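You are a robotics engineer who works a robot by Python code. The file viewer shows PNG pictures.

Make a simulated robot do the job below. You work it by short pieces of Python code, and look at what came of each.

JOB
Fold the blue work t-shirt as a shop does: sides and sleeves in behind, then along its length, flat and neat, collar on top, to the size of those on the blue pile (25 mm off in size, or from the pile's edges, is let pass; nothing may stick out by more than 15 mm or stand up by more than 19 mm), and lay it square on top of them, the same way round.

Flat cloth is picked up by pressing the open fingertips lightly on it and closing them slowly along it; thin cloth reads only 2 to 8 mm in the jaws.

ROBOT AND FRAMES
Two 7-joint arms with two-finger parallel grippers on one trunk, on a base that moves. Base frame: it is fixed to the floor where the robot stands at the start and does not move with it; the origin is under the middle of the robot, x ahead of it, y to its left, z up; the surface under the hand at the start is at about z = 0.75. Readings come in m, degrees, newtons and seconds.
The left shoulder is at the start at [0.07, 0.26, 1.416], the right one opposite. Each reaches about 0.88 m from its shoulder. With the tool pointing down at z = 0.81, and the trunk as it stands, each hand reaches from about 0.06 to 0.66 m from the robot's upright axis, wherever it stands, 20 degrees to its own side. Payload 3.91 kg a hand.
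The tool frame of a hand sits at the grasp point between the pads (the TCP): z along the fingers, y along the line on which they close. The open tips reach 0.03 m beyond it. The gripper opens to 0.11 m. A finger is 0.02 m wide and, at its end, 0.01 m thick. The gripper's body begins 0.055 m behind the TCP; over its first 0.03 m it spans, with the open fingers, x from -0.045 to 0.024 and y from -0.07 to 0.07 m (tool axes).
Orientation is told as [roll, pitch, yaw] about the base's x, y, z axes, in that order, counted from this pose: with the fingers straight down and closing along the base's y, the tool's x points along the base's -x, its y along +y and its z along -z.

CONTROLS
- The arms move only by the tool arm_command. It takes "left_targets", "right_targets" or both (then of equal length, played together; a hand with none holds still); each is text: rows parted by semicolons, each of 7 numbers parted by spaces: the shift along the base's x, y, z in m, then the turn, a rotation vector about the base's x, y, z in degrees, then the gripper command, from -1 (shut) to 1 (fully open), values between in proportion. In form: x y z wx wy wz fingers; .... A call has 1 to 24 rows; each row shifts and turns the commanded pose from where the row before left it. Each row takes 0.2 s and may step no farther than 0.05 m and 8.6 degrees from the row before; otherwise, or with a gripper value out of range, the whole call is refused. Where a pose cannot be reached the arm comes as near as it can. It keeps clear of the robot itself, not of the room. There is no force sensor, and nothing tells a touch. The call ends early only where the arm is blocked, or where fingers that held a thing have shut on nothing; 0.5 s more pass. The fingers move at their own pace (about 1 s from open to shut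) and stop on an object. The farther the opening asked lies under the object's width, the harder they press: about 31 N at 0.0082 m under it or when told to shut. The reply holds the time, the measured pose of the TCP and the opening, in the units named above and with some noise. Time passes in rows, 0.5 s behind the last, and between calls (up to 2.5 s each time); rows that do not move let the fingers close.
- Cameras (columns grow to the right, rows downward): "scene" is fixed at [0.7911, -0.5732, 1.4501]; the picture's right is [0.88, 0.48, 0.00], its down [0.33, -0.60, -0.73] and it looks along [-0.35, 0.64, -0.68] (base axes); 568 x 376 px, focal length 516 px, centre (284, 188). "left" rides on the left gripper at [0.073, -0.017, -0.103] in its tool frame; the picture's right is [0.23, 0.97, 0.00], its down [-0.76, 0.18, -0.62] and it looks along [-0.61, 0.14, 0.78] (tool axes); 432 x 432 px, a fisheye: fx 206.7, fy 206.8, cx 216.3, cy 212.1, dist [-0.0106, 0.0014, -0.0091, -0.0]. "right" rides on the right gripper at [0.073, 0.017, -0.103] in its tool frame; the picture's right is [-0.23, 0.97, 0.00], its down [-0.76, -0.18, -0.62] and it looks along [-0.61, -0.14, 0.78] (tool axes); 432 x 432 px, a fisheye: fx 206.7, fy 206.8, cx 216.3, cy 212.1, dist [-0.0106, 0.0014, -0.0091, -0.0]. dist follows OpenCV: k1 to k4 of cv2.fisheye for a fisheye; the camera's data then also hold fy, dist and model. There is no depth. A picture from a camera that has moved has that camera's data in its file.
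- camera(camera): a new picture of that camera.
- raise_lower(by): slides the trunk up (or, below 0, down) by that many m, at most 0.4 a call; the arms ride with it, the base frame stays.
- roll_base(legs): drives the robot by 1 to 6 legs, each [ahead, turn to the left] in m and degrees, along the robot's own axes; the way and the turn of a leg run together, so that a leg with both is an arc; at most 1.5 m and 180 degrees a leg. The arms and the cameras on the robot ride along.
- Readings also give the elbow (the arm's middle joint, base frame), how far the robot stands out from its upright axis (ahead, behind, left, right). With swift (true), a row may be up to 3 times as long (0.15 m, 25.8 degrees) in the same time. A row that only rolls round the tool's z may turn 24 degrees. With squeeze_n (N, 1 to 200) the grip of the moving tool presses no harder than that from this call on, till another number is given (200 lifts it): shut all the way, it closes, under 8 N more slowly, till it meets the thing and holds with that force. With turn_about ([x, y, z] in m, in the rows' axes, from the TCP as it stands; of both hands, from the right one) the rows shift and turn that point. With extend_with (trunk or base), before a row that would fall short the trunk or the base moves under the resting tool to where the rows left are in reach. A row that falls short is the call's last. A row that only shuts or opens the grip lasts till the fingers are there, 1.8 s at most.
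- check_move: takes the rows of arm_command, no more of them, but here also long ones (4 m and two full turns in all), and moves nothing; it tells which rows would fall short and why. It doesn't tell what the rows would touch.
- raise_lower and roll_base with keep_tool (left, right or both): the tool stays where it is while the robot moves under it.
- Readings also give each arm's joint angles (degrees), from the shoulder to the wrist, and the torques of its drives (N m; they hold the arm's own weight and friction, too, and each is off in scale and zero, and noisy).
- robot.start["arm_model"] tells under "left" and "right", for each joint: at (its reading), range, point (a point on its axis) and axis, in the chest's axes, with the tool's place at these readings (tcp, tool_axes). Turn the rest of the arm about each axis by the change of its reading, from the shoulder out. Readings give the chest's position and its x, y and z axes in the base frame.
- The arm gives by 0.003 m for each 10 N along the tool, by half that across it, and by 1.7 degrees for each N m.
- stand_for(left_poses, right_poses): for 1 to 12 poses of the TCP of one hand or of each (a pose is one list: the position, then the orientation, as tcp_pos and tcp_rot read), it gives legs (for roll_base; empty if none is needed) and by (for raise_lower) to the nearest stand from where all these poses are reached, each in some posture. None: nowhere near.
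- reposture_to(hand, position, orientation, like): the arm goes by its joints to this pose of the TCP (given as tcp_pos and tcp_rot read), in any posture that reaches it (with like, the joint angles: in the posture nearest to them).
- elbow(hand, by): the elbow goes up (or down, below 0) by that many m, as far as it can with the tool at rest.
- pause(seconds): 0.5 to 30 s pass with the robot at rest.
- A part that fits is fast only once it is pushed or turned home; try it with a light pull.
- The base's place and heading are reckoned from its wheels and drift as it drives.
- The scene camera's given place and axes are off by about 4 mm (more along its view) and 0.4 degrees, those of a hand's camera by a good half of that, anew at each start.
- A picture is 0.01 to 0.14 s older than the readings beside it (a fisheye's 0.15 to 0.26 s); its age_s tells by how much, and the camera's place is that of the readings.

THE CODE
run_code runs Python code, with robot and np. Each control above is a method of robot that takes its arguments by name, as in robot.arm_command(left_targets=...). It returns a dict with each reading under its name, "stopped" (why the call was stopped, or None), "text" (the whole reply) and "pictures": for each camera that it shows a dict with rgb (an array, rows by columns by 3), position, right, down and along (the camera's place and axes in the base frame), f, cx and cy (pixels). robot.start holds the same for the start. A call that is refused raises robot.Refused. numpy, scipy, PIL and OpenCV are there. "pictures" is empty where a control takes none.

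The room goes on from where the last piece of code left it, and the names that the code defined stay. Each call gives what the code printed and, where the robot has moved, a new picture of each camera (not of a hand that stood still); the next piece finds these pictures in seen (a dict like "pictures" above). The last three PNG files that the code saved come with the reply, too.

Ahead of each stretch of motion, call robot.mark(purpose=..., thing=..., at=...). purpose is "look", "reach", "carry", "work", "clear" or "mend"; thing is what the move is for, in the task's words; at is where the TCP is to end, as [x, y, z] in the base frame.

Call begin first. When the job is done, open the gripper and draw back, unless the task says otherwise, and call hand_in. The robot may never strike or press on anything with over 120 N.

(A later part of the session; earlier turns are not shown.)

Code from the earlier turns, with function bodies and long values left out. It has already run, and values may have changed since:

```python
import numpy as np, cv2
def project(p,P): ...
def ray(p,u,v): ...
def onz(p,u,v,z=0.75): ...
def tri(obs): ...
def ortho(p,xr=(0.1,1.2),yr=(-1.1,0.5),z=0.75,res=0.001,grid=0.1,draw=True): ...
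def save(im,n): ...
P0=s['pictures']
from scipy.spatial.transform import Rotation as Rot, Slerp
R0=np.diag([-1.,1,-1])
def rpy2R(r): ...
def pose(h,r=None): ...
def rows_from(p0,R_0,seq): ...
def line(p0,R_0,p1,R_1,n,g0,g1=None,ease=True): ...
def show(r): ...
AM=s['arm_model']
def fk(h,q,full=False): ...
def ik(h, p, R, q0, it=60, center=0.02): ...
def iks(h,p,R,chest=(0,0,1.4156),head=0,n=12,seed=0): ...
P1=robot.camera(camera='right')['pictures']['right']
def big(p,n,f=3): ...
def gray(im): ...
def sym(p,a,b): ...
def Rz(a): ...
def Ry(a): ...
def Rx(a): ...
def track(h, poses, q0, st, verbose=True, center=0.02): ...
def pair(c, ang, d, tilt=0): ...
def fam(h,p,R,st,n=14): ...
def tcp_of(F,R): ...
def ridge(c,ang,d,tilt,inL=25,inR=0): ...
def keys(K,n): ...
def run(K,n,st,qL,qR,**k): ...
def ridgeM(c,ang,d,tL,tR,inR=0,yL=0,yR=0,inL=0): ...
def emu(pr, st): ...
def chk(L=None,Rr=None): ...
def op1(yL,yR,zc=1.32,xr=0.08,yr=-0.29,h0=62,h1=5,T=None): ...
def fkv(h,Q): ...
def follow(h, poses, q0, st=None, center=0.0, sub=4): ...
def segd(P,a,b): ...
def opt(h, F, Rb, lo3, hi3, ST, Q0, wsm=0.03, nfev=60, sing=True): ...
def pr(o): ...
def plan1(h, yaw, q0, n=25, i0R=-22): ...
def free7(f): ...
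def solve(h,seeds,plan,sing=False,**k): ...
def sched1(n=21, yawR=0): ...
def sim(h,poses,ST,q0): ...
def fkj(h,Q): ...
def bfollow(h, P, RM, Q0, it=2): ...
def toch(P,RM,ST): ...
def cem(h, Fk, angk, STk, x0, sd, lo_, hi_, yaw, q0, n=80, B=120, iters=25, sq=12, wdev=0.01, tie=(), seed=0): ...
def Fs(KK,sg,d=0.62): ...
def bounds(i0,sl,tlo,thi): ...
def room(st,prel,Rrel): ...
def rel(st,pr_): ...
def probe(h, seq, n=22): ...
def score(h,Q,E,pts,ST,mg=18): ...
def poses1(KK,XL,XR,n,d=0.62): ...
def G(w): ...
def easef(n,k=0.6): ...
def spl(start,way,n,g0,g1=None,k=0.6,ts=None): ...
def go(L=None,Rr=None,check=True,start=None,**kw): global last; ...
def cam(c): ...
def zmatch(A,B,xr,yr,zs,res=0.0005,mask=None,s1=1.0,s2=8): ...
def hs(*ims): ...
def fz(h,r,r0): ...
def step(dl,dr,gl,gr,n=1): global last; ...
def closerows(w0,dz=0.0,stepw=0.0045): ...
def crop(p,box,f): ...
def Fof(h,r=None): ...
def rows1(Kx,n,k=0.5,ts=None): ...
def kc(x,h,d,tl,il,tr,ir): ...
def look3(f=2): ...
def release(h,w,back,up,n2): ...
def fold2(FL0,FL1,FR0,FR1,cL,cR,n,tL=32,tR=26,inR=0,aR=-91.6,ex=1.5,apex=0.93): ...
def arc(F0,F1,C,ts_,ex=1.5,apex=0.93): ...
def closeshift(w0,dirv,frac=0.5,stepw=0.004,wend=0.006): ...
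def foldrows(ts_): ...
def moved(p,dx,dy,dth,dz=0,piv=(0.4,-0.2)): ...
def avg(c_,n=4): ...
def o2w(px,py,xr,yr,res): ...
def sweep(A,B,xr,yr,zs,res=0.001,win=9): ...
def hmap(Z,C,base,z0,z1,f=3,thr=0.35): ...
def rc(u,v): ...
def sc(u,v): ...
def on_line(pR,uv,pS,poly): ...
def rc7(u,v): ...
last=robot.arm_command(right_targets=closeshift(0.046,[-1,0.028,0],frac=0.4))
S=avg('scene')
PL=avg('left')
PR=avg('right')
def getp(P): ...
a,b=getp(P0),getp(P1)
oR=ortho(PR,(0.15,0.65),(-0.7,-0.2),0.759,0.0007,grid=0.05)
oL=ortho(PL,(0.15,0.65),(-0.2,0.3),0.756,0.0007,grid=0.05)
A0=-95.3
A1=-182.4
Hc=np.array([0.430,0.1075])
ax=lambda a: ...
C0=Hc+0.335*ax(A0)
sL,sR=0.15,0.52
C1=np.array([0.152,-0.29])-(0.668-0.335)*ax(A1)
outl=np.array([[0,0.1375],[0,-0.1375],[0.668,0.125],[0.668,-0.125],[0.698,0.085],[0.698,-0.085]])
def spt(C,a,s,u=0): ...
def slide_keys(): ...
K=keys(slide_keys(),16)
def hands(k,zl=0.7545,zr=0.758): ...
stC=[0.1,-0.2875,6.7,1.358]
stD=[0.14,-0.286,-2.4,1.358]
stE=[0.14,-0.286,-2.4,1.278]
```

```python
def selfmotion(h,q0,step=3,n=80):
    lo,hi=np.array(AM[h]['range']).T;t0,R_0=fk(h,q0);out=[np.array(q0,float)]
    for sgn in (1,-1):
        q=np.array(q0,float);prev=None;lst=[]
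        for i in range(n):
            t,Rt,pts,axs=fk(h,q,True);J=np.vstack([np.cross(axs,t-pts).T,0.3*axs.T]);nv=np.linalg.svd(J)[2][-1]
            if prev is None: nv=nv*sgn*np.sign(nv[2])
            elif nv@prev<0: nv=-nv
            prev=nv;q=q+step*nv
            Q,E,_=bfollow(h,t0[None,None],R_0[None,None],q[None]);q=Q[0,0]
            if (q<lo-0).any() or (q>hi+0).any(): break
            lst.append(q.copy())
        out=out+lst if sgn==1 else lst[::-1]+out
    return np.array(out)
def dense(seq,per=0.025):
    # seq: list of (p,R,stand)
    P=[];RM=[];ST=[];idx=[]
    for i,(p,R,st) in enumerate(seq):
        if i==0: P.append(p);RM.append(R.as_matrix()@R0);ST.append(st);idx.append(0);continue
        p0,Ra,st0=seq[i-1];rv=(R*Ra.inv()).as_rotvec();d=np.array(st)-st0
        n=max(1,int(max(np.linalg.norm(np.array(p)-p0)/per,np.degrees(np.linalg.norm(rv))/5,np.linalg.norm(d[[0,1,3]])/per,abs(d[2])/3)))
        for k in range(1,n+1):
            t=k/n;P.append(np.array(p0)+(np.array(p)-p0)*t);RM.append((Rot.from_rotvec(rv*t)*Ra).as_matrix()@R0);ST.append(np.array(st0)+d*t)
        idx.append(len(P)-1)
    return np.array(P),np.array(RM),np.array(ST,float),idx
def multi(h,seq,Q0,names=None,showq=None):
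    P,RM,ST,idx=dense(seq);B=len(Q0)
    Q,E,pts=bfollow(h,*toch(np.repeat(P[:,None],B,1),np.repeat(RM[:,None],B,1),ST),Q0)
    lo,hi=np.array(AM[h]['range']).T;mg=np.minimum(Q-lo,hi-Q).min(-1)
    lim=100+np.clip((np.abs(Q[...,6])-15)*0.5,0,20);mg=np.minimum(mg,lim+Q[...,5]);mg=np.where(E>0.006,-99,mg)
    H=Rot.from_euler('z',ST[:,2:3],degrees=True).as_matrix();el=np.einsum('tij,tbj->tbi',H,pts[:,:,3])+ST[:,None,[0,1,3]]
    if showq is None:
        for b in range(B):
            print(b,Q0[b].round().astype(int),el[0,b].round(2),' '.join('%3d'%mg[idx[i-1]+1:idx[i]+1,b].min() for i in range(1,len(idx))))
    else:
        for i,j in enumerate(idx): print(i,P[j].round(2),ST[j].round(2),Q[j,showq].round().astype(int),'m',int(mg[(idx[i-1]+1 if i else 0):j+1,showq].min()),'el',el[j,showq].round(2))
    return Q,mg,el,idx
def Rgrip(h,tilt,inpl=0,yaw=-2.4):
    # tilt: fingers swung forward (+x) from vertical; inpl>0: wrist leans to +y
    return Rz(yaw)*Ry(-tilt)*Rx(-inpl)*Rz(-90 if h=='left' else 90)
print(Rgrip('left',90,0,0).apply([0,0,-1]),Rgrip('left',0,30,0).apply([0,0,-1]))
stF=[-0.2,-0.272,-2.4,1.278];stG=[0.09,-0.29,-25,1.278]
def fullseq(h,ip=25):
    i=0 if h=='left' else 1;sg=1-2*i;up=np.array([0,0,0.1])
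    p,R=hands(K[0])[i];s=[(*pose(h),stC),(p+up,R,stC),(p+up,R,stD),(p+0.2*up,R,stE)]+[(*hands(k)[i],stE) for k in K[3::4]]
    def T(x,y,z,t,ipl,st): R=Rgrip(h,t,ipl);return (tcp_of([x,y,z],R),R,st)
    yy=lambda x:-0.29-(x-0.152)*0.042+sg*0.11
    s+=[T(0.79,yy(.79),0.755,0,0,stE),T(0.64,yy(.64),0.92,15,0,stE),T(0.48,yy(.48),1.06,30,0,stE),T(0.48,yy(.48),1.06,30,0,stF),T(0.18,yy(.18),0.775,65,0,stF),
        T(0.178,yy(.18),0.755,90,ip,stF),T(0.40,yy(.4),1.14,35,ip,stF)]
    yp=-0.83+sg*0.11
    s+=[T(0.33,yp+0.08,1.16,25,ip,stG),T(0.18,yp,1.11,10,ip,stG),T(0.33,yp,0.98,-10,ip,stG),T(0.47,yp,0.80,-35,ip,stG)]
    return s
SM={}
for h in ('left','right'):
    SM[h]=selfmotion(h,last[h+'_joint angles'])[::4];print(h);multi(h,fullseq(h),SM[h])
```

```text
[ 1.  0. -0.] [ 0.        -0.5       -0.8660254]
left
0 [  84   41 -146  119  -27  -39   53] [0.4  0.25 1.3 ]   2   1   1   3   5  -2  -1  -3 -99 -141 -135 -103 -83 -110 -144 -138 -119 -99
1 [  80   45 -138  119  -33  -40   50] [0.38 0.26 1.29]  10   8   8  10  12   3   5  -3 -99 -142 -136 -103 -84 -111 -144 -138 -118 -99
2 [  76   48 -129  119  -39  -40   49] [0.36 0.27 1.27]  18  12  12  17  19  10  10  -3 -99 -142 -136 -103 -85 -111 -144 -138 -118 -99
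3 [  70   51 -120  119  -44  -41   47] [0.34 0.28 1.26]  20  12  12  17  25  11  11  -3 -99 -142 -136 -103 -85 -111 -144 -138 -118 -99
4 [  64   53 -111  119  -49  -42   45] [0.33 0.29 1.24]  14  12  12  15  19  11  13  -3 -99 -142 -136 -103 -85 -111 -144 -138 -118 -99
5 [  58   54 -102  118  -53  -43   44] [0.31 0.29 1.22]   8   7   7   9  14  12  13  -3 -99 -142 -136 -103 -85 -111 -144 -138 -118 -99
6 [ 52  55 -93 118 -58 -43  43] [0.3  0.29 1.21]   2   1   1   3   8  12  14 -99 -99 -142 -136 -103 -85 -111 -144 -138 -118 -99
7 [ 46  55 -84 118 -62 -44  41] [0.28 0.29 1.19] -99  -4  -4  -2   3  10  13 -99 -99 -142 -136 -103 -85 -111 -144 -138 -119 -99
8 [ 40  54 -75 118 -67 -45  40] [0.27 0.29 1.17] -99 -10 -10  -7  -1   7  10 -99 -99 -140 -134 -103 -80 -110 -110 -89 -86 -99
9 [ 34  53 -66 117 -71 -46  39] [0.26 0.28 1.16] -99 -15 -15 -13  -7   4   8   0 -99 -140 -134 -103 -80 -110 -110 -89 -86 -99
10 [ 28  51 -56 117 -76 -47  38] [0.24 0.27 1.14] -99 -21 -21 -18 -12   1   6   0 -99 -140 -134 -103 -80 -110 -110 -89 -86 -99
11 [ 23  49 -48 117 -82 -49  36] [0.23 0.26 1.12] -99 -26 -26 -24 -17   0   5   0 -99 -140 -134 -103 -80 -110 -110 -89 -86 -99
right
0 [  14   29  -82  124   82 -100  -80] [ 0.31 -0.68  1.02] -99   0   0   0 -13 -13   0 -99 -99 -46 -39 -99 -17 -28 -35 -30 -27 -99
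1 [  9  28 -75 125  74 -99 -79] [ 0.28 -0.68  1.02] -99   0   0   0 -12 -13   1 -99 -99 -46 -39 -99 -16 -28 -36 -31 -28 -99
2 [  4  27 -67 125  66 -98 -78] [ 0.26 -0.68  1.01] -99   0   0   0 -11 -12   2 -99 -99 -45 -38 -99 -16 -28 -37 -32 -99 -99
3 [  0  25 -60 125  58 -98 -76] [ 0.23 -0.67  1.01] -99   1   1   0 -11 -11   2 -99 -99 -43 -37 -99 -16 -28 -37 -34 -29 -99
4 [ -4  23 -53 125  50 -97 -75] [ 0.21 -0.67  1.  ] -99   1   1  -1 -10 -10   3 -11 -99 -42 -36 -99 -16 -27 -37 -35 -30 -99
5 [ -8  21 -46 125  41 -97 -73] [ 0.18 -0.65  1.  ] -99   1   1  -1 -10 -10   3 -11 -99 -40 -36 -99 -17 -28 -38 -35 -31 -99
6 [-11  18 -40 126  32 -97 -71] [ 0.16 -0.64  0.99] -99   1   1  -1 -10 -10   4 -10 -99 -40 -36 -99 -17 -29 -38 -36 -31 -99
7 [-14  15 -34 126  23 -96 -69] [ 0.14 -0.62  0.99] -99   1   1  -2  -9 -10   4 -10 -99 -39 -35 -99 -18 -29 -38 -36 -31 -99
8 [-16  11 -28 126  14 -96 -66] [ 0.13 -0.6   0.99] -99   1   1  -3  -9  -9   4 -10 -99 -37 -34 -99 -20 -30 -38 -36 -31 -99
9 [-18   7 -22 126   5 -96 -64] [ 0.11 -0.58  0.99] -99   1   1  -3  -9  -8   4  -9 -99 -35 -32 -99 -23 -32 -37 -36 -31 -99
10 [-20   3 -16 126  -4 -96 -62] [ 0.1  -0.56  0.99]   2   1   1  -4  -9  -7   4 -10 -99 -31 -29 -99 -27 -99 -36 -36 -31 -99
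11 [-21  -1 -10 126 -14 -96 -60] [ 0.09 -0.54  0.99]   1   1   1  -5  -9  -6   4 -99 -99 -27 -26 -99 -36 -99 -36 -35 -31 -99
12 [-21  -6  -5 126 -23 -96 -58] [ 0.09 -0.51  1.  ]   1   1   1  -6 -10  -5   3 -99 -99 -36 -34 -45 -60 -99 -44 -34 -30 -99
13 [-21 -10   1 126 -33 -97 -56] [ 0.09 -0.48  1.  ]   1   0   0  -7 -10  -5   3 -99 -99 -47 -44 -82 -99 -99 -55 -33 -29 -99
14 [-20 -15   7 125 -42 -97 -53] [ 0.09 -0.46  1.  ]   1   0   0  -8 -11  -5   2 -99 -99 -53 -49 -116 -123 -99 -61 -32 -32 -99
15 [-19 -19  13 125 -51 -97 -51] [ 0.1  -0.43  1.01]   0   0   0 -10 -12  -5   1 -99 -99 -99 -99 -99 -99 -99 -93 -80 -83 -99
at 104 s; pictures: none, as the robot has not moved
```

```python
o=multi('left',fullseq('left'),SM['left'],showq=3);print()
o=multi('right',fullseq('right'),SM['right'],showq=8);print()
for h in ('left','right'):
    s=fullseq(h)
    for j in (3,7,8,10,11,12,13,14,15,16,18):
        print(j,end=' ');fam(h,s[j][0],s[j][1],s[j][2],n=14)
```

```text
0 [0.43 0.07 0.87] [ 0.1  -0.29  6.7   1.36] [  70   51 -120  119  -44  -41   47] m 25 el [0.34 0.28 1.26]
1 [ 0.42 -0.04  0.88] [ 0.1  -0.29  6.7   1.36] [  74   29 -119  119  -64  -30   75] m 20 el [0.45 0.17 1.25]
2 [ 0.42 -0.04  0.88] [ 0.14 -0.29 -2.4   1.36] [  69   36 -123  131  -64  -42   87] m 12 el [0.52 0.16 1.23]
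3 [ 0.42 -0.04  0.8 ] [ 0.14 -0.29 -2.4   1.28] [  69   36 -123  131  -64  -42   87] m 12 el [0.52 0.16 1.15]
4 [ 0.53 -0.07  0.78] [ 0.14 -0.29 -2.4   1.28] [  73   32 -118  110  -59  -26   52] m 17 el [0.55 0.13 1.17]
5 [ 0.68 -0.17  0.78] [ 0.14 -0.29 -2.4   1.28] [  78   11 -120   73  -56   -3   12] m 25 el [0.59 0.   1.18]
6 [ 0.72 -0.28  0.78] [ 0.14 -0.29 -2.4   1.28] [  76  -12 -130   43  -54   16  -17] m 11 el [ 0.57 -0.14  1.18]
7 [ 0.67 -0.31  0.78] [ 0.14 -0.29 -2.4   1.28] [  78  -11 -127   57  -54    8  -15] m 11 el [ 0.57 -0.14  1.18]
8 [ 0.79 -0.21  0.78] [ 0.14 -0.29 -2.4   1.28] [  70  -15 -151   15  -46   42   58] m -3 el [ 0.55 -0.15  1.13]
9 [ 0.63 -0.2   0.95] [ 0.14 -0.29 -2.4   1.28] [  60  -52 -125  -86  -85   25  -25] m -99 el [ 0.38 -0.35  1.16]
10 [ 0.47 -0.19  1.09] [ 0.14 -0.29 -2.4   1.28] [  78  -75 -135 -141 -101    3  -62] m -142 el [ 0.27 -0.4   1.24]
11 [ 0.47 -0.19  1.09] [-0.2  -0.27 -2.4   1.28] [  80  -40 -128  -59  -81   30   -7] m -136 el [ 0.14 -0.29  1.21]
12 [ 0.15 -0.18  0.79] [-0.2  -0.27 -2.4   1.28] [ -10  -49 -120  -86   48    7   37] m -103 el [-0.19 -0.32  1.06]
13 [ 0.15 -0.17  0.76] [-0.2  -0.27 -2.4   1.28] [  -8  -18 -130  -54   79   -8   36] m -85 el [-0.2  -0.15  0.93]
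14 [ 0.38 -0.18  1.16] [-0.2  -0.27 -2.4   1.28] [  72    0 -181  -79  131   54  228] m -111 el [ 0.23 -0.03  1.13]
15 [ 0.32 -0.63  1.18] [  0.09  -0.29 -25.     1.28] [  94  -46 -230  -63  125   48  312] m -144 el [ 0.41 -0.43  1.28]
16 [ 0.18 -0.71  1.14] [  0.09  -0.29 -25.     1.28] [  89  -61 -228  -38   97   54  293] m -138 el [ 0.31 -0.46  1.25]
17 [ 0.34 -0.71  1.01] [  0.09  -0.29 -25.     1.28] [  66  -35 -232  -44   79   42  261] m -118 el [ 0.44 -0.38  1.13]
18 [ 0.49 -0.71  0.82] [  0.09  -0.29 -25.     1.28] [  57  -27 -154    0   15   68  151] m -99 el [ 0.46 -0.37  1.13]

0 [ 0.41 -0.42  0.86] [ 0.1  -0.29  6.7   1.36] [-17  11 -28 126  14 -96 -66] m 18 el [ 0.13 -0.6   0.99]
1 [ 0.38 -0.41  0.89] [ 0.1  -0.29  6.7   1.36] [ -11   13  -35  129   10 -113  -51] m -99 el [ 0.16 -0.61  0.99]
2 [ 0.38 -0.41  0.89] [ 0.14 -0.29 -2.4   1.36] [ -10   12  -42  128    5 -113  -48] m 1 el [ 0.16 -0.6   0.98]
3 [ 0.38 -0.41  0.81] [ 0.14 -0.29 -2.4   1.28] [ -10   12  -42  128    5 -113  -48] m 1 el [ 0.16 -0.6   0.9 ]
4 [ 0.38 -0.41  0.79] [ 0.14 -0.29 -2.4   1.28] [ -10   13  -44  125    6 -109  -27] m -3 el [ 0.15 -0.61  0.91]
5 [ 0.38 -0.38  0.79] [ 0.14 -0.29 -2.4   1.28] [  -7   12  -50  123    7 -110    8] m -9 el [ 0.17 -0.6   0.9 ]
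6 [ 0.35 -0.32  0.79] [ 0.14 -0.29 -2.4   1.28] [  -2    8  -63  119    7 -110   49] m -9 el [ 0.2  -0.58  0.9 ]
7 [ 0.3  -0.3   0.79] [ 0.14 -0.29 -2.4   1.28] [  -1    9  -74  119    5 -110   69] m 4 el [ 0.2  -0.58  0.9 ]
8 [ 0.79 -0.43  0.78] [ 0.14 -0.29 -2.4   1.28] [ 48  -8 -11  33 -15 -81 -62] m -10 el [ 0.49 -0.5   1.05]
9 [ 0.63 -0.42  0.95] [ 0.14 -0.29 -2.4   1.28] [  19  -14   -8  113  -25 -122  -58] m -99 el [ 0.35 -0.46  0.94]
10 [ 0.47 -0.41  1.09] [ 0.14 -0.29 -2.4   1.28] [  14  -23  -23  155  -31 -153  -57] m -37 el [ 0.32 -0.39  0.95]
11 [ 0.47 -0.41  1.09] [-0.2  -0.27 -2.4   1.28] [  47  -11   -6   90  -26 -110  -56] m -34 el [ 0.15 -0.47  1.05]
12 [ 0.15 -0.4   0.79] [-0.2  -0.27 -2.4   1.28] [  45   13 -120  107  -58 -118   87] m -99 el [ 0.11 -0.61  1.  ]
13 [ 0.15 -0.39  0.76] [-0.2  -0.27 -2.4   1.28] [  32   -1 -118   70  -42 -136   90] m -20 el [ 0.05 -0.51  0.95]
14 [ 0.38 -0.4   1.16] [-0.2  -0.27 -2.4   1.28] [  53   -7  -30  101  -25 -137  -39] m -30 el [ 0.18 -0.48  1.08]
15 [ 0.32 -0.85  1.18] [  0.09  -0.29 -25.     1.28] [  42   15   15  140   -3 -150 -127] m -38 el [ 0.24 -0.76  1.03]
16 [ 0.18 -0.93  1.14] [  0.09  -0.29 -25.     1.28] [  28   27   37  138    2 -149 -155] m -36 el [ 0.12 -0.8   1.  ]
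17 [ 0.34 -0.93  1.01] [  0.09  -0.29 -25.     1.28] [  26   22    6  110  -13 -132 -120] m -31 el [ 0.15 -0.76  0.98]
18 [ 0.49 -0.93  0.82] [  0.09  -0.29 -25.     1.28] [  61    6  -37    9   -8  -90 -106] m -99 el [ 0.32 -0.74  1.09]

3 left [ 0.42 -0.04  0.8 ] [  0.   0. -95.] [0.14, -0.286, -2.4, 1.278]
      [  65   38 -117  131  -69  -42   87] [0.51 0.17 1.13] 13
      [  -5   33  -48  131   56 -111  -93] [0.22 0.16 0.95] 4
7 left [ 0.67 -0.31  0.78] [  0.   0. 178.] [0.14, -0.286, -2.4, 1.278]
      [  69   -8 -104   50  -69   -9  -31] [ 0.56 -0.12  1.14] 15
8 left [ 0.79 -0.21  0.78] [  0.   0. -92.] [0.14, -0.286, -2.4, 1.278]
      [ 52  -6 -17  26 -40 -75 -36] [ 0.53 -0.09  1.07] 17
      [ 45 -13 -10  37  19 -83 -92] [ 0.5  -0.13  1.04] 10
      [ 73 -16 142  23  42  40 147] [ 0.56 -0.13  1.15] 5
10 left [ 0.47 -0.19  1.09] [ 30.   0. -92.] [0.14, -0.286, -2.4, 1.278]
11 left [ 0.47 -0.19  1.09] [ 30.   0. -92.] [-0.2, -0.272, -2.4, 1.278]
      [ 106   13 -109   86  -67  -12   74] [0.25 0.02 1.37] 17
      [  46   -7  -18   93   -4 -111  -68] [ 0.17 -0.08  1.04] 4
12 left [ 0.15 -0.18  0.79] [ 65.   0. -92.] [-0.2, -0.272, -2.4, 1.278]
      [-21   7 -50 107  52 -15 -96] [-0.23  0.01  0.92] 30
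13 left [ 0.15 -0.17  0.76] [  90.   -0. -117.] [-0.2, -0.272, -2.4, 1.278]
      [-20  17 -40  88  20  26 -81] [-0.22  0.08  0.92] 40
      [ -27    2   -9   88  -18   26 -100] [-0.26  0.    0.93] 25
14 left [ 0.38 -0.18  1.16] [  38.  -20. -107.] [-0.2, -0.272, -2.4, 1.278]
      [106  36 -94 115 -57 -14  70] [0.2  0.17 1.36] 27
      [-63 146  68 116 -44 -12  73] [0.19 0.16 1.42] 1
15 left [ 0.32 -0.63  1.18] [  27.  -23. -104.] [0.09, -0.29, -25, 1.278]
16 left [ 0.18 -0.71  1.14] [ 11. -25. -97.] [0.09, -0.29, -25, 1.278]
18 left [ 0.49 -0.71  0.82] [-38. -20. -77.] [0.09, -0.29, -25, 1.278]
3 right [ 0.38 -0.41  0.81] [ 0.  0. 85.] [0.14, -0.286, -2.4, 1.278]
      [  71    4 -125  127  -72  -37  126] [ 0.55 -0.57  1.14] 12
      [ -14    6  -33  128   -7 -113  -47] [ 0.13 -0.57  0.91] 2
      [   6   22  -68  128   35 -114  -51] [ 0.24 -0.66  0.92] 1
7 right [ 0.3  -0.3   0.79] [ 0.  0. -2.] [0.14, -0.286, -2.4, 1.278]
      [   4   10  -82  119   17 -111   66] [ 0.23 -0.59  0.9 ] 4
      [  62  -20 -128  117  -78  -35 -128] [ 0.5  -0.41  1.1 ] 3
8 right [ 0.79 -0.43  0.78] [ 0.  0. 88.] [0.14, -0.286, -2.4, 1.278]
      [ 53  -6 -15  24 -33 -75 -44] [ 0.52 -0.51  1.08] 17
      [ 47 -12  -9  33  13 -82 -88] [ 0.49 -0.48  1.05] 11
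      [ 71 -13 146  16  41  44 145] [ 0.55 -0.49  1.13] 1
10 right [ 0.47 -0.41  1.09] [-30.  -0.  88.] [0.14, -0.286, -2.4, 1.278]
11 right [ 0.47 -0.41  1.09] [-30.  -0.  88.] [-0.2, -0.272, -2.4, 1.278]
      [ 105   13 -108   84  -67  -12   71] [ 0.22 -0.61  1.37] 17
      [  47   -5  -19   91    2 -109  -72] [ 0.16 -0.5   1.04] 6
12 right [ 0.15 -0.4   0.79] [-65.  -0.  88.] [-0.2, -0.272, -2.4, 1.278]
      [-20   8 -49 108  51 -17 -96] [-0.25 -0.56  0.92] 31
      [  58    4 -146  109  -17 -114   72] [ 0.17 -0.55  1.06] 1
13 right [ 0.15 -0.39  0.76] [-90.   0.  63.] [-0.2, -0.272, -2.4, 1.278]
      [-17 -19 -31  64  63  37 -77] [-0.21 -0.39  0.93] 4
14 right [ 0.38 -0.4   1.16] [-38.  20.  73.] [-0.2, -0.272, -2.4, 1.278]
      [ 127   -9 -127   95  -77    4  103] [ 0.17 -0.46  1.48] 7
15 right [ 0.32 -0.85  1.18] [-27.  23.  76.] [0.09, -0.29, -25, 1.278]
      [-23 136  27 141 -62 -12  61] [ 0.06 -0.84  1.53] 3
      [ 143   55 -127  142  -83   -9   63] [ 0.06 -0.89  1.46] 1
      [136 -22 115 141  55 -13  46] [ 0.33 -0.56  1.53] 1
16 right [ 0.18 -0.93  1.14] [-11.  25.  83.] [0.09, -0.29, -25, 1.278]
      [129   0 103 139  53 -11  20] [ 0.3  -0.71  1.51] 5
      [ -1 127 -10 139 -58 -10  30] [-0.06 -0.85  1.5 ] 5
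18 right [ 0.49 -0.93  0.82] [ 38.  20. 103.] [0.09, -0.29, -25, 1.278]
at 104 s; pictures: none, as the robot has not moved
```

```python
for h in ('left',):
    t,Rt,pts,axs=fk(h,np.zeros(7),True);print(t.round(3));print(Rt.round(2));print(pts.round(3));print(axs.round(2))
print(fk('left',last['left_joint angles'],True)[2].round(3))
```

```text
[ 0.07   0.26  -0.878]
[[-1.  0.  0.]
 [ 0.  1. -0.]
 [-0. -0. -1.]]
[[ 0.07   0.188  0.   ]
 [ 0.07   0.26   0.   ]
 [ 0.07   0.26  -0.113]
 [ 0.101  0.26  -0.378]
 [ 0.07   0.26  -0.61 ]
 [ 0.07   0.26  -0.688]
 [ 0.07   0.26  -0.743]]
[[ 0. -1.  0.]
 [ 1. -0.  0.]
 [-0.  0.  1.]
 [-0. -1.  0.]
 [ 1. -0.  0.]
 [-0. -1.  0.]
 [-0.  0.  1.]]
[[ 0.07   0.188  0.   ]
 [ 0.07   0.26   0.   ]
 [ 0.099  0.346 -0.069]
 [ 0.193  0.53  -0.237]
 [ 0.359  0.365 -0.245]
 [ 0.33   0.323 -0.302]
 [ 0.341  0.321 -0.356]]
at 104 s; pictures: none, as the robot has not moved
```

```python
def hands2(k,tL,tR,sL=0.15,sR=0.52,zl=0.7545,zr=0.758):
    out=[]
    for s_,z,t,fl in ((sL,zl,tL,0),(sR,zr,tR,180)):
        R=Rz(k[2])*Ry(t)*Rz(fl)   # t>0: fingers point toward the hem
        out.append((tcp_of(np.r_[spt(k[:2],k[2],s_),z+0.01*abs(np.sin(np.radians(t)))],R),R))
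    return out
print(hands2(K[-1],20,20)[0][1].apply([0,0,-1]))
def seqAB(h,t,cz,cz2=1.27,bx=0.14):
    i=0 if h=='left' else 1;sg=1-2*i;up=np.array([0,0,0.05])
    s1=[bx,-0.286,-2.4,cz];s2=[bx,-0.286,-2.4,cz2];s3=[-0.2,-0.272,-2.4,cz2]
    p,R=hands2(K[0],t,t)[i];s=[(*pose(h),stC),(p+up,R,stC),(p+up,R,s1)]+[(*hands2(k,t,t)[i],s1) for k in K[::3]]
    def T(x,y,z,t,ipl,st): R=Rgrip(h,t,ipl);return (tcp_of([x,y,z],R),R,st)
    yy=lambda x:-0.29-(x-0.152)*0.042+sg*0.11
    s+=[T(0.70,yy(.7),0.80+cz-cz2,15,0,s1),T(0.70,yy(.7),0.80,15,0,s2),T(0.79,yy(.79),0.755,0,0,s2),T(0.6,yy(.6),0.96,45,0,s2),T(0.6,yy(.6),0.96,45,0,s3),T(0.48,yy(.48),1.06,55,0,s3),T(0.18,yy(.18),0.775,65,0,s3),T(0.178,yy(.18),0.755,90,0,s3)]
    return s
for h,ts in (('left',(0,20)),('right',(0,15,25))):
    for t in ts:
        for cz in (1.358,1.27):
            print(h,'tilt',t,'chest',cz);multi(h,seqAB(h,t,cz),SM[h][[1,3,5,8,11] if h=='left' else [0,4,8,11]])
```

```text
[ 0.34172013 -0.01432232 -0.93969262]
left tilt 0 chest 1.358
0 [  80   45 -138  119  -33  -40   50] [0.38 0.26 1.29]  10   9   9  10   8 -99 -19 -99   7  20 -99 -117 -113 -85 -103 -99
1 [  70   51 -120  119  -44  -41   47] [0.34 0.28 1.26]  26  21  24  25  23 -99 -19 -99 -99   7 -99 -117 -113 -86 -103 -80
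2 [  58   54 -102  118  -53  -43   44] [0.31 0.29 1.22]  15  15  22  26  26 -99 -99 -99 -99   8 -99 -117 -113 -86 -103 -99
3 [ 40  54 -75 118 -67 -45  40] [0.27 0.29 1.17]   0   0   8  13  13 -99 -99  -5 -66 -66 -99 -99 -99   0 -99 -57
4 [ 23  49 -48 117 -82 -49  36] [0.23 0.26 1.12] -15 -15  -6   0   2 -99 -99 -99 -99 -16 -99 -117 -113 -86 -103 -79
left tilt 0 chest 1.27
0 [  80   45 -138  119  -33  -40   50] [0.38 0.26 1.29]  10   5  10  12  15  10   4 -99   9  27 -99 -117 -113 -85 -103 -99
1 [  70   51 -120  119  -44  -41   47] [0.34 0.28 1.26]  26   5  10  18  23  21  10 -99  14  17 -99 -117 -113 -85 -103 -99
2 [  58   54 -102  118  -53  -43   44] [0.31 0.29 1.22]  15   0   4   9  12  15  11 -99   9   9 -99 -117 -113 -86 -103 -99
3 [ 40  54 -75 118 -67 -45  40] [0.27 0.29 1.17]   0 -17 -13  -7  -4   2  10 -99  -1  -1 -99 -117 -113 -86 -102 -78
4 [ 23  49 -48 117 -82 -49  36] [0.23 0.26 1.12] -15 -33 -29 -24 -19  -7   6 -99 -11 -11 -99 -117 -114 -87 -102 -77
left tilt 20 chest 1.358
0 [  80   45 -138  119  -33  -40   50] [0.38 0.26 1.29] -99   7   6   6   3  -2  -6  -5  -3  24 -99 -99 -99   2 -99 -56
1 [  70   51 -120  119  -44  -41   47] [0.34 0.28 1.26] -99  -1   1   7  17  11   6   7   9  20 -99 -117 -113 -85 -103 -99
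2 [  58   54 -102  118  -53  -43   44] [0.31 0.29 1.22] -99 -13  -9  -3   8  19  12  13  11  11 -99 -117 -113 -85 -103 -99
3 [ 40  54 -75 118 -67 -45  40] [0.27 0.29 1.17] -99 -30 -25 -18  -3  19  17  18   0   0 -99 -117 -113 -86 -103 -78
4 [ 23  49 -48 117 -82 -49  36] [0.23 0.26 1.12] -99 -43 -39 -31 -14  18  19  21 -12 -12 -99 -117 -114 -87 -102 -77
left tilt 20 chest 1.27
0 [  80   45 -138  119  -33  -40   50] [0.38 0.26 1.29] -99   3   4   7  13  11   8   9  10  25 -99 -117 -113 -85 -103 -99
1 [  70   51 -120  119  -44  -41   47] [0.34 0.28 1.26] -99  -9  -8  -5   1  15  16  16  16  16 -99 -117 -113 -85 -103 -99
2 [  58   54 -102  118  -53  -43   44] [0.31 0.29 1.22] -99 -23 -21 -18 -10   5  20  20   7   7 -99 -117 -113 -86 -103 -80
3 [ 40  54 -75 118 -67 -45  40] [0.27 0.29 1.17] -99 -99 -38 -35 -27  -6  12  13  -5  -5 -99 -117 -113 -87 -102 -78
4 [ 23  49 -48 117 -82 -49  36] [0.23 0.26 1.12] -99 -99 -51 -48 -42 -20  10   8 -20 -20 -99 -99 -99 -99 -46 -99
right tilt 0 chest 1.358
0 [  14   29  -82  124   82 -100  -80] [ 0.31 -0.68  1.02]   4   6 -99  -2  -5  -8  -9  -8 -11  13 -99 -99 -99 -99 -99 -20
1 [ -4  23 -53 125  50 -97 -75] [ 0.21 -0.67  1.  ]  10  10  14  19  12   1   0 -99  -7  16 -99 -99 -99 -99 -99 -39
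2 [-16  11 -28 126  14 -96 -66] [ 0.13 -0.6   0.99]  11  11  16  15   5   4   6 -99  -4  17 -99 -99   0  23 -99 -14
3 [-21  -1 -10 126 -14 -96 -60] [ 0.09 -0.54  0.99]  11   9  12   7   5   5  15  19  -3  17 -99 -99   0  17 -99 -17
right tilt 0 chest 1.27
0 [  14   29  -82  124   82 -100  -80] [ 0.31 -0.68  1.02]   4 -99  -1  -3 -14 -15 -10   0 -18  15 -99 -99 -99 -99 -99 -46
1 [ -4  23 -53 125  50 -97 -75] [ 0.21 -0.67  1.  ]  10 -99  -1  -3 -12 -12  -5   2 -14  17 -99 -99   0  19 -99 -25
2 [-16  11 -28 126  14 -96 -66] [ 0.13 -0.6   0.99]  11  -6   0  -4 -11 -11   0   3 -13  17 -99 -99   0  21 -99 -15
3 [-21  -1 -10 126 -14 -96 -60] [ 0.09 -0.54  0.99]  11  -6   0  -6 -11 -11   2   2 -12  15 -99 -99   0   9  -5 -23
right tilt 15 chest 1.358
0 [  14   29  -82  124   82 -100  -80] [ 0.31 -0.68  1.02] -99 -18 -99 -57 -85 -118 -141 -99 -147 -83 -99 -104 -118 -188 -189 -156
1 [ -4  23 -53 125  50 -97 -75] [ 0.21 -0.67  1.  ] -99  15 -99  -2 -20 -31 -39 -40 -41 -14 -99 -103 -106 -83 -97 -77
2 [-16  11 -28 126  14 -96 -66] [ 0.13 -0.6   0.99] -99  16  10   7   5  -5 -12 -11 -16 -10 -99 -99 -41 -23 -29  -9
3 [-21  -1 -10 126 -14 -96 -60] [ 0.09 -0.54  0.99] -99   4   6   7  14  10   2   2 -27 -19 -99 -99 -36 -99 -17   6
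right tilt 15 chest 1.27
0 [  14   29  -82  124   82 -100  -80] [ 0.31 -0.68  1.02] -99 -99  -2  -2   6   6   6 -99  -7  16 -99 -99 -99 -99 -99 -39
1 [ -4  23 -53 125  50 -97 -75] [ 0.21 -0.67  1.  ] -99 -99   7  12   7   6   7 -99  -5  17 -99 -99   0  23 -99 -14
2 [-16  11 -28 126  14 -96 -66] [ 0.13 -0.6   0.99] -99 -99   6  12   7   7   7   3  -4  17 -99 -99   0  13  -3 -19
3 [-21  -1 -10 126 -14 -96 -60] [ 0.09 -0.54  0.99] -99   1   5   6   7   8   6   1  -5   9 -99 -99 -99 -99 -20 -44
right tilt 25 chest 1.358
0 [  14   29  -82  124   82 -100  -80] [ 0.31 -0.68  1.02] -99 -34 -45 -64 -93 -130 -148 -152 -189 -189 -99 -99 -134 -190 -190 -156
1 [ -4  23 -53 125  50 -97 -75] [ 0.21 -0.67  1.  ] -99   8 -99 -99 -99 -99 -42 -43 -51 -51 -99 -99 -54 -38 -48 -30
2 [-16  11 -28 126  14 -96 -66] [ 0.13 -0.6   0.99] -99   0  -6 -99 -99 -45 -51 -51 -54 -38 -99 -99 -99 -82 -102 -87
3 [-21  -1 -10 126 -14 -96 -60] [ 0.09 -0.54  0.99] -99 -11 -12 -26 -99 -47 -53 -53 -56 -30 -99 -100 -99 -82 -101 -86
right tilt 25 chest 1.27
0 [  14   29  -82  124   82 -100  -80] [ 0.31 -0.68  1.02] -99 -25 -20 -24 -26 -28 -29 -29 -38 -20 -99 -99 -37 -99 -20   0
1 [ -4  23 -53 125  50 -97 -75] [ 0.21 -0.67  1.  ] -99 -99   5  10  11   7   4   6 -18 -12 -99 -99 -36 -15 -17   8
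2 [-16  11 -28 126  14 -96 -66] [ 0.13 -0.6   0.99] -99 -99   4   1  -3 -14 -18 -99 -32 -13 -99 -103 -106 -83 -97 -78
3 [-21  -1 -10 126 -14 -96 -60] [ 0.09 -0.54  0.99] -99 -10 -10 -17 -22 -38 -44 -99 -53 -16 -99 -103 -106 -83 -97 -78
at 104 s; pictures: none, as the robot has not moved
```

```python
def bfollow2(h,P,RM,Q0,it=3):
    Q=np.array(Q0,float);oq=[];oe=[];op=[];lo,hi=np.array(AM[h]['range']).T
    for k in range(len(P)):
        for _ in range(it if k else 25):
            t,Rt,pts,axs=fkj(h,Q);E=RM[k]@Rt.transpose(0,2,1)
            w=0.5*np.stack([E[:,2,1]-E[:,1,2],E[:,0,2]-E[:,2,0],E[:,1,0]-E[:,0,1]],1)
            e=np.hstack([P[k]-t,0.3*w]);J=np.concatenate([np.cross(axs,t[:,None]-pts),0.3*axs],2).transpose(0,2,1)
            dq=np.degrees(np.einsum('bij,bi->bj',J,np.linalg.solve(J@J.transpose(0,2,1)+1e-4*np.eye(6),e[...,None])[...,0]))
            Q=Q+dq*np.minimum(1,12/np.abs(dq).max(1,keepdims=True).clip(1e-9));Q[:,3]=np.maximum(Q[:,3],9)
        oq.append(Q);oe.append(np.linalg.norm(e,axis=1));op.append(pts)
    return np.array(oq),np.array(oe),np.array(op)
def evalseq(h,F,TI,IP,ANG,ST,Q0,mg=14):
    # F (T,B,3), TI, IP, ANG (T,B), ST (T,B,4)
    T_,B=TI.shape
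    RM=(Rot.from_euler('ZYX',np.stack([ANG,-TI,-IP],-1).reshape(-1,3),degrees=True)*Rz(-90 if h=='left' else 90)).as_matrix().reshape(T_,B,3,3)@R0
    P=F-0.03*RM[...,2];H=Rot.from_euler('z',ST[...,2].reshape(-1,1),degrees=True).as_matrix().reshape(T_,B,3,3)
    Pc=np.einsum('tbji,tbj->tbi',H,P-ST[...,[0,1,3]]);Rc=H.transpose(0,1,3,2)@RM
    Q,E,pts=bfollow2(h,Pc,Rc,Q0);lo,hi=np.array(AM[h]['range']).T
    el=np.einsum('tbij,tbj->tbi',H,pts[:,:,3])+ST[...,[0,1,3]]
    c=(np.maximum(0,mg-np.minimum(Q-lo,hi-Q))**2).sum(2)+(np.maximum(0,E-0.002)*2000)**2+np.maximum(0,30-Q[...,3])**2
    lim=97+np.clip((np.abs(Q[...,6])-15)*0.5,0,20);c+=3*np.maximum(0,-Q[...,5]-lim)**2
    c+=(300*np.maximum(0,el[...,1]-0.25))**2+(300*np.maximum(0,0.88-el[...,2]))**2+(300*np.maximum(0,0.22-np.hypot(pts[:,:,3,0]+0.08,pts[:,:,3,1])))**2
    c+=(200*np.maximum(0,0.22-np.linalg.norm(el-[0.79,-0.573,1.45],axis=-1)))**2+(300*np.maximum(0,0.16-np.hypot(el[...,0]+0.03,el[...,1]+0.99)))**2
    return c.mean(0)+0.3*c.max(0)+0.1*(np.diff(Q,axis=0)**2).sum(2).mean(0),Q,E,el
def interpK(X,ns):
    # X (nk,B,...) piecewise linear with ns steps per segment
    out=[X[0]]
    for i,n in enumerate(ns):
        for k in range(1,n+1): out.append(X[i]+(X[i+1]-X[i])*k/n)
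    return np.array(out)
def optim(costf,mu,sd,lo,hi,B=160,iters=35,seed=0):
    rng=np.random.default_rng(seed);mu=np.array(mu,float);sd=np.array(sd,float);best=(1e18,mu)
    for i in range(iters):
        X=np.clip(mu+sd*rng.standard_normal((B,len(mu))),lo,hi);X[0]=best[1]
        c=costf(X);o=np.argsort(c)[:B//7]
        if c[o[0]]<best[0]: best=(c[o[0]],X[o[0]].copy())
        mu=X[o].mean(0);sd=0.6*X[o].std(0)+0.45*sd
    return best
def report(h,Q,E,el,ns,b=0):
    lo,hi=np.array(AM[h]['range']).T;idx=np.r_[0,np.cumsum(ns)]
    for i,j in enumerate(idx):
        a=idx[i-1] if i else 0;print('  ',h[0],i,Q[j,b].round().astype(int),'m',int(np.minimum(Q[a:j+1,b]-lo,hi-Q[a:j+1,b]).min()),'e',int(E[a:j+1,b].max()*1e3),'el',el[j,b].round(2))
def laycost(X,two=True,rep=False):
    B=len(X);bx,h1,c1,h2,c2=X[:,:5].T
    if not two: h2,c2=h1,c1
    by=np.full(B,-0.305);S1=np.stack([bx,by,h1,c1],1);S2=np.stack([bx,by,h2,c2],1);ns=[10,6,10];ST=interpK(np.array([S1,S1,S2,S2]),ns);tot=0.02*(h2-h1)**2+200*(c2-c1)**2
    for i,h in enumerate(('left','right')):
        v=X[:,5+12*i:17+12*i];yp=-0.83+(0.11 if i==0 else -0.11)
        F=interpK(np.array([[0.19,yp,1.11],[0.33,yp,0.95],[0.33,yp,0.95],[0.475,yp,0.795]])[:,None].repeat(B,1),ns)
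        TI=interpK(v[:,[0,1,1,2]].T,ns);IP=interpK(np.array([v[:,3]+v[:,4],v[:,3]+v[:,4]/2,v[:,3]+v[:,4]/2,v[:,3]]),ns)
        c,Q,E,el=evalseq(h,F,TI,IP,np.full_like(TI,-2.4),ST,v[:,5:]);tot=tot+c+0.1*v[:,4]**2+0.1*np.maximum(0,v[:,2]+40)**2+0.01*v[:,3]**2
        if rep: print(h,'tilts',v[0,:3].round(),'inplane',v[0,3:5].round(),'cost',c.round(1));report(h,Q,E,el,ns)
    if rep: print('stands',S1[0].round(3),S2[0].round(3))
    return tot
import time
qLd=[70,-10,-60,100,-40,-70,-30];qLu=[100,0,-105,105,-55,-20,70];qRd=[30,25,0,120,0,-100,-100];qRu=[110,20,-110,120,-60,-10,60]
lo_=np.r_[0.03,-70,1.1,-70,1.1,[-50,-50,-60,-10,-15],[-200]*7,[-50,-50,-60,-10,-15],[-200]*7];hi_=np.r_[0.15,-10,1.43,-10,1.43,[70,70,-10,70,15],[200]*7,[70,70,-10,45,15],[200]*7]
sd_=np.r_[0.03,8,0.05,8,0.05,[15,15,8,12,5],[12]*7,[15,15,8,10,5],[12]*7]
res={}
for nm,qL,qR in (('dd',qLd,qRd),('uu',qLu,qRu)):
    t0=time.time();mu=np.r_[0.12,-45,1.38,-30,1.25,[30,0,-30,40,0],qL,[30,0,-30,35,0],qR]
    res[nm]=optim(laycost,mu,sd_,lo_,hi_,iters=40);print(nm,res[nm][0],time.time()-t0);laycost(res[nm][1][None],rep=True)
```

```text
dd 64.7893177147486 6.535967588424683
left tilts [-17. -32. -41.] inplane [46.  4.] cost [4.5]
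   l 0 [ 27 -10 -71 111 -28 -78  73] m 13 e 0 el [ 0.44 -0.38  1.11]
   l 1 [ 25  10 -62  93 -28 -32  72] m 13 e 0 el [ 0.53 -0.28  1.09]
   l 2 [ 36  -4 -63  93 -49 -36  86] m 19 e 0 el [ 0.51 -0.29  1.03]
   l 3 [ 43  -5 -63  39 -46   9  62] m 17 e 0 el [ 0.54 -0.32  1.06]
right tilts [ 15.  24. -32.] inplane [36.  1.] cost [11.]
   r 0 [   8   33  -16  131   27 -102 -132] m 12 e 0 el [-0.09 -0.72  1.12]
   r 1 [  11   19  -29   99   24  -68 -119] m 12 e 0 el [-0.01 -0.68  1.08]
   r 2 [   2   37  -19  124   35  -88 -117] m 19 e 0 el [-0.02 -0.77  1.02]
   r 3 [  47    5  -51   30    7  -91 -110] m 12 e 2 el [ 0.3  -0.73  1.08]
stands [  0.149  -0.305 -47.818   1.429] [  0.149  -0.305 -32.624   1.325]
uu 96.68915079539221 6.632477283477783
left tilts [-43. -38. -39.] inplane [27. -1.] cost [4.]
   l 0 [ 69  -3 -90 103 -44 -21 145] m 20 e 0 el [ 0.59 -0.49  1.29]
   l 1 [ 60  10 -98  86 -31  -8 116] m 20 e 0 el [ 0.63 -0.41  1.23]
   l 2 [ 77 -10 -91  84 -48   4 128] m 12 e 0 el [ 0.6  -0.38  1.16]
   l 3 [  69  -11 -105   46  -39   29  101] m 12 e 0 el [ 0.58 -0.37  1.1 ]
right tilts [-16.   3. -20.] inplane [18. -1.] cost [27.1]
   r 0 [ 109   30 -132  107  -76   -3   22] m 7 e 0 el [ 0.08 -0.89  1.51]
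   r 1 [  88   21 -129   83  -52  -16   17] m 7 e 0 el [ 0.14 -0.87  1.38]
   r 2 [ 116   54 -132  118  -72  -13   32] m 11 e 0 el [ 0.13 -0.93  1.33]
   r 3 [  84   10 -140   46  -71   15   10] m 7 e 0 el [ 0.38 -0.79  1.18]
stands [  0.15   -0.305 -49.588   1.42 ] [  0.15   -0.305 -30.19    1.245]
at 104 s; pictures: none, as the robot has not moved
```

```python
def foldcost(X,rep=False):
    B=len(X);c1,dist,turn,c2=X[:,:4].T;o=np.ones(B)
    S1=np.stack([0.14*o,-0.286*o,-2.4*o,c1],1);hm=np.radians(-2.4+turn/2)
    S2=np.stack([0.14-dist*np.cos(hm),-0.286-dist*np.sin(hm),-2.4+turn,c1],1)
    ns=[8,8,5,12,5,12];ST=interpK(np.array([S1,S1,S2,S2,S2,S2,S2]),ns);tot=0
    for i,h in enumerate(('left','right')):
        v=X[:,4+14*i:18+14*i];sg=1-2*i;yy=lambda x:-0.29-(x-0.152)*0.042+sg*0.11
        F=interpK(np.array([[x,yy(x),z] for x,z in ((0.79,0.755),(0.6,0.95),(0.6,0.95),(0.48,1.06),(0.18,0.775),(0.178,0.755),(0.33,1.12))])[:,None].repeat(B,1),ns)
        TI=interpK(np.array([0*o,v[:,0],v[:,0],v[:,1],v[:,2],90*o,v[:,3]]),ns);IP=interpK(np.array([0*o,v[:,5],v[:,5],v[:,5],v[:,6],v[:,4],v[:,4]]),ns)
        c,Q,E,el=evalseq(h,F,TI,IP,np.full_like(TI,-2.4),ST,v[:,7:]);tot=tot+c+0.1*(v[:,5]**2+v[:,6]**2)+0.1*np.maximum(0,(42,34)[i]-v[:,4])**2+0.05*np.maximum(0,v[:,0]-45)**2+0.05*np.maximum(0,60-v[:,2])**2
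        if rep: print(h,'tilts',v[0,:4].round(),'inplane',v[0,4:7].round(),'cost',c.round(1));report(h,Q,E,el,ns)
    if rep: print('stands',S1[0].round(3),S2[0].round(3))
    return tot
q_=[50,-8,-15,35,-20,-78,-50]
mu=np.r_[1.22,0.34,-12,1.3,[45,55,65,70,40,0,0],q_,[45,55,65,70,30,0,0],q_]
sd_=np.r_[0.03,0.04,6,0.01,[10,10,8,10,8,3,3],[10]*7,[10,10,8,10,8,3,3],[10]*7]
lo_=np.r_[1.1,0.2,-40,1,[10,10,40,20,0,-15,-15],[-200]*7,[10,10,40,20,0,-15,-15],[-200]*7];hi_=np.r_[1.43,0.5,10,2,[70,90,85,100,60,15,15],[200]*7,[70,90,85,100,45,15,15],[200]*7]
rf=optim(foldcost,mu,sd_,lo_,hi_,iters=40);print(rf[0]);foldcost(rf[1][None],True)
mu=res['dd'][1].copy();mu[1]=-38;mu[2]=1.33
sd_=np.r_[0.03,8,0.05,8,0.05,[15,15,8,12,5],[12]*7,[15,15,8,10,5],[12]*7]
lo_=np.r_[0.03,-70,1.1,-70,1.1,[-50,-50,-60,-10,-15],[-200]*7,[-50,-50,-60,-10,-15],[-200]*7];hi_=np.r_[0.15,-10,1.43,-10,1.43,[70,70,-10,70,15],[200]*7,[70,70,-10,45,15],[200]*7]
r1=optim(lambda X:laycost(X,False),mu,sd_,lo_,hi_,iters=40);print(r1[0]);laycost(r1[1][None],False,True)
```

```text
810.1085224459902
left tilts [43. 50. 59. 56.] inplane [ 4.  1. -3.] cost [353.3]
   l 0 [ 48  -7 -12  34 -30 -81 -47] m 15 e 0 el [ 0.52 -0.09  1.05]
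   l 1 [   5   -7  -16  136  -56 -107  -27] m 7 e 6 el [ 0.28 -0.09  0.9 ]
   l 2 [ 70   1 -49  29 -27 -44 -23] m 7 e 4 el [ 0.18 -0.05  1.16]
   l 3 [ 54   8 -25  85 -64 -82   0] m 20 e 4 el [ 0.15 -0.    1.08]
   l 4 [  53   15 -118  106  -42 -104   72] m 10 e 0 el [0.12 0.04 1.04]
   l 5 [  49   -1 -147   80  -41 -123   99] m -8 e 0 el [ 0.08 -0.06  1.  ]
   l 6 [  50   21  -55  127   26 -108  -56] m -8 e 7 el [0.12 0.07 1.06]
right tilts [59. 51. 61. 64.] inplane [ 9. -2.  4.] cost [237.5]
   r 0 [ 48  -9 -10  35 -14 -83 -63] m 14 e 0 el [ 0.5  -0.5   1.05]
   r 1 [  41   28  -75  135  -40 -105   26] m 8 e 11 el [ 0.43 -0.71  1.02]
   r 2 [  77   -6 -108   22  -18  -16   24] m 8 e 9 el [ 0.14 -0.52  1.19]
   r 3 [ 91  15 -95  78 -53 -38  47] m 17 e 9 el [ 0.13 -0.63  1.28]
   r 4 [  59    9 -126  103  -46  -99   80] m 15 e 0 el [ 0.08 -0.59  1.06]
   r 5 [  48   -4 -141   74  -39 -119   94] m -4 e 0 el [ 0.03 -0.5   1.  ]
   r 6 [  52   14  -52  119  -18 -106  -21] m -5 e 0 el [ 0.06 -0.62  1.06]
stands [ 0.14  -0.286 -2.4    1.274] [-0.276 -0.255 -6.078  1.274]
196.28734869360872
left tilts [-32. -33. -47.] inplane [54.  2.] cost [3.8]
   l 0 [ 42 -10 -80 113 -30 -64 103] m 13 e 0 el [ 0.5  -0.39  1.11]
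   l 1 [ 40  10 -87  97 -10 -29  86] m 13 e 0 el [ 0.58 -0.29  1.09]
   l 2 [ 40  10 -87  97 -10 -29  86] m 32 e 0 el [ 0.58 -0.29  1.09]
   l 3 [ 40   6 -86  45 -12  25  86] m 28 e 0 el [ 0.56 -0.31  1.08]
right tilts [ 23.   6. -14.] inplane [39.  2.] cost [80.]
   r 0 [   0   42   -7  143   38 -105 -132] m 1 e 0 el [-0.11 -0.76  1.09]
   r 1 [ 22  35 -40 108   6 -96 -95] m 1 e 0 el [ 0.01 -0.79  1.08]
   r 2 [ 22  35 -40 108   6 -96 -95] m 18 e 0 el [ 0.01 -0.79  1.08]
   r 3 [ 48  -3 -58  19   1 -69 -92] m 17 e 2 el [ 0.28 -0.71  1.13]
stands [  0.15   -0.305 -40.828   1.373] [  0.15   -0.305 -40.828   1.373]
at 104 s; pictures: none, as the robot has not moved
```

```python
sL,sR=0.19,0.50
def handsA(k,zl=0.7545,zr=0.758):
    return (np.r_[spt(k[:2],k[2],sL),zl+0.03],Rz(k[2])),(np.r_[spt(k[:2],k[2],sR),zr+0.03],Rz(k[2]+180))
(pl,Rl),(pr,Rr_)=handsA(K[0]);up=np.array([0,0,0.035])
for i,h in enumerate(('left','right')):
    p,R=handsA(K[0])[i]
    sim(h,[(p+up,R),(p+up,R)]+[handsA(k)[i] for k in K[::3]],[stC,stD]+[stD]*6,last[h+'_joint angles'])
robot.mark(purpose='reach',thing='blue work t-shirt',at=[float(v) for v in pl])
L=spl(pose('left'),[(pl+up,Rl)],8,G(0.04),G(0.10));Rr=spl(pose('right'),[(pr+up,Rr_)],8,G(0.08),G(0.10))
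r=go(L,Rr)
```

```text
l [ 0.41 -0.08  0.82] 6 [ 44  27 -85 105 -83 -43  62] err 0 margin 1 el [0.37 0.15 1.11] rel [ 0.32  0.4  -0.25]
l [ 0.41 -0.08  0.82] -2 [ 39  35 -88 117 -82 -50  75] err 0 margin 2 el [0.43 0.16 1.1 ] rel [ 0.27  0.45 -0.25]
l [ 0.41 -0.08  0.78] -2 [ 34  36 -86 110 -72 -52  61] err 0 margin 12 el [0.41 0.16 1.09] rel [ 0.25  0.46 -0.27]
l [ 0.52 -0.11  0.78] -2 [ 44  29 -86  94 -71 -40  34] err 0 margin 13 el [0.47 0.12 1.11] rel [ 0.31  0.42 -0.25]
l [ 0.62 -0.17  0.78] -2 [ 54  16 -89  69 -67 -29   2] err 0 margin 17 el [0.52 0.03 1.14] rel [ 0.37  0.33 -0.22]
l [ 0.68 -0.24  0.78] -2 [ 59  -4 -98  37 -62 -14 -30] err 0 margin 19 el [ 0.54 -0.1   1.16] rel [ 0.39  0.21 -0.2 ]
l [ 0.67 -0.3   0.78] -2 [  59  -16 -105   22  -60   -5  -46] err 0 margin 7 el [ 0.52 -0.17  1.17] rel [ 0.37  0.13 -0.19]
l [ 0.63 -0.31  0.78] -2 [  58   -9 -102   44  -63  -17  -38] err 0 margin 14 el [ 0.53 -0.13  1.16] rel [ 0.38  0.17 -0.2 ]
r [ 0.38 -0.39  0.82] 6 [ -15    5  -25  117  -10 -101  -42] err 0 margin 14 el [ 0.13 -0.57  0.99] rel [-0.   -0.28 -0.37]
r [ 0.38 -0.39  0.82] -2 [ -14    6  -34  116  -14 -101  -39] err 0 margin 14 el [ 0.13 -0.57  0.98] rel [ 0.   -0.28 -0.37]
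r [ 0.38 -0.39  0.79] -2 [-13   8 -36 109 -15 -95 -36] err 0 margin 20 el [ 0.14 -0.58  0.98] rel [ 0.01 -0.29 -0.37]
r [ 0.38 -0.39  0.79] -2 [-12   9 -39 109  -7 -95 -20] err 0 margin 20 el [ 0.14 -0.59  0.98] rel [ 0.02 -0.3  -0.37]
r [ 0.39 -0.38  0.79] -2 [ -9   9 -43 107   1 -95  -2] err 0 margin 20 el [ 0.16 -0.58  0.98] rel [ 0.03 -0.3  -0.38]
r [ 0.39 -0.34  0.79] -2 [ -5   8 -53 105  10 -95  23] err 0 margin 20 el [ 0.18 -0.58  0.98] rel [ 0.06 -0.29 -0.38]
r [ 0.37 -0.31  0.79] -2 [ -2   7 -64 103  18 -96  43] err 0 margin 19 el [ 0.2  -0.57  0.98] rel [ 0.07 -0.28 -0.38]
r [ 0.32 -0.3   0.79] -2 [ -1   9 -75 105  20 -96  55] err 0 margin 19 el [ 0.2  -0.58  0.98] rel [ 0.07 -0.29 -0.38]
stopped None
  clock 106.2
  left_tcp_pos [0.4124, -0.0823, 0.8198]
  left_tcp_rot [0.0, -0.2, -95.3]
  left_opening 0.1007
  left_elbow [0.38, 0.152, 1.12]
  left_joint angles [47.4, 27.0, -90.3, 105.7, -79.3, -41.5, 62.8]
  right_tcp_pos [0.3848, -0.3912, 0.8225]
  right_tcp_rot [0.0, -0.1, 84.9]
  right_opening 0.0987
  right_elbow [0.131, -0.568, 0.985]
  right_joint angles [-15.1, 5.2, -25.5, 116.6, -9.5, -100.8, -43.0]
  chest position [0.1001, -0.288, 1.3575]
  robot x, y, heading [0.0987, -0.2883, 6.7]
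  stands out [0.45, 0.28, 0.46, 0.35]
   left off by mm [-0.  -0.6  0.3] deg 0.2
   right off by mm [ 1.  -0.8 -0.5] deg 0.2
at 106 s; pictures: scene, right, left
```

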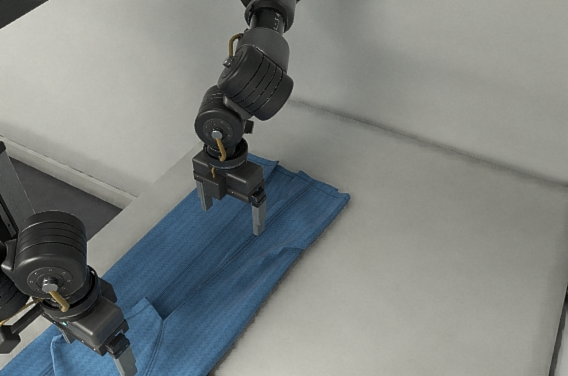

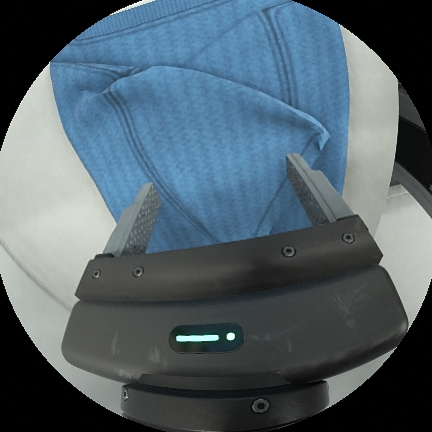

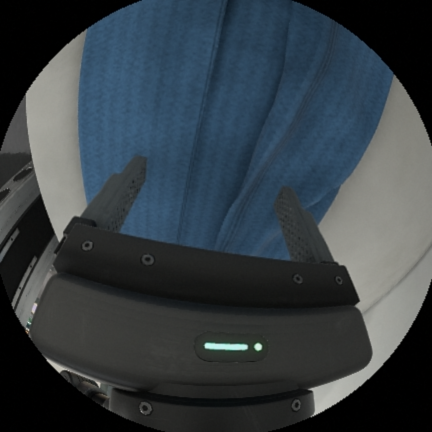

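```python
last=robot.roll_base(legs=[[0.05,-9.1]],keep_tool='both');show(last)
S=avg('scene');PL=avg('left');PR=avg('right')
oR=ortho(PR,(0.15,0.65),(-0.7,-0.2),0.759,0.0007,grid=0.05);oL=ortho(PL,(0.15,0.65),(-0.3,0.2),0.756,0.0007,grid=0.05)
save(hs(oL,oR),'o.png')
```

```text
stopped None
  clock 108.5
  left_tcp_pos [0.4131, -0.083, 0.8191]
  left_tcp_rot [-0.1, -0.1, -95.6]
  left_opening 0.1007
  left_elbow [0.453, 0.153, 1.109]
  left_joint angles [40.8, 35.1, -92.7, 118.7, -79.9, -50.0, 76.8]
  right_tcp_pos [0.3851, -0.3912, 0.8229]
  right_tcp_rot [0.1, -0.3, 84.5]
  right_opening 0.0987
  right_elbow [0.136, -0.574, 0.986]
  right_joint angles [-14.7, 7.0, -35.1, 116.6, -13.7, -100.8, -38.1]
  chest position [0.1505, -0.286, 1.3575]
  robot x, y, heading [0.1494, -0.2841, -2.6]
  stands out [0.37, 0.28, 0.52, 0.36]
at 109 s; pictures: scene, o.png
```

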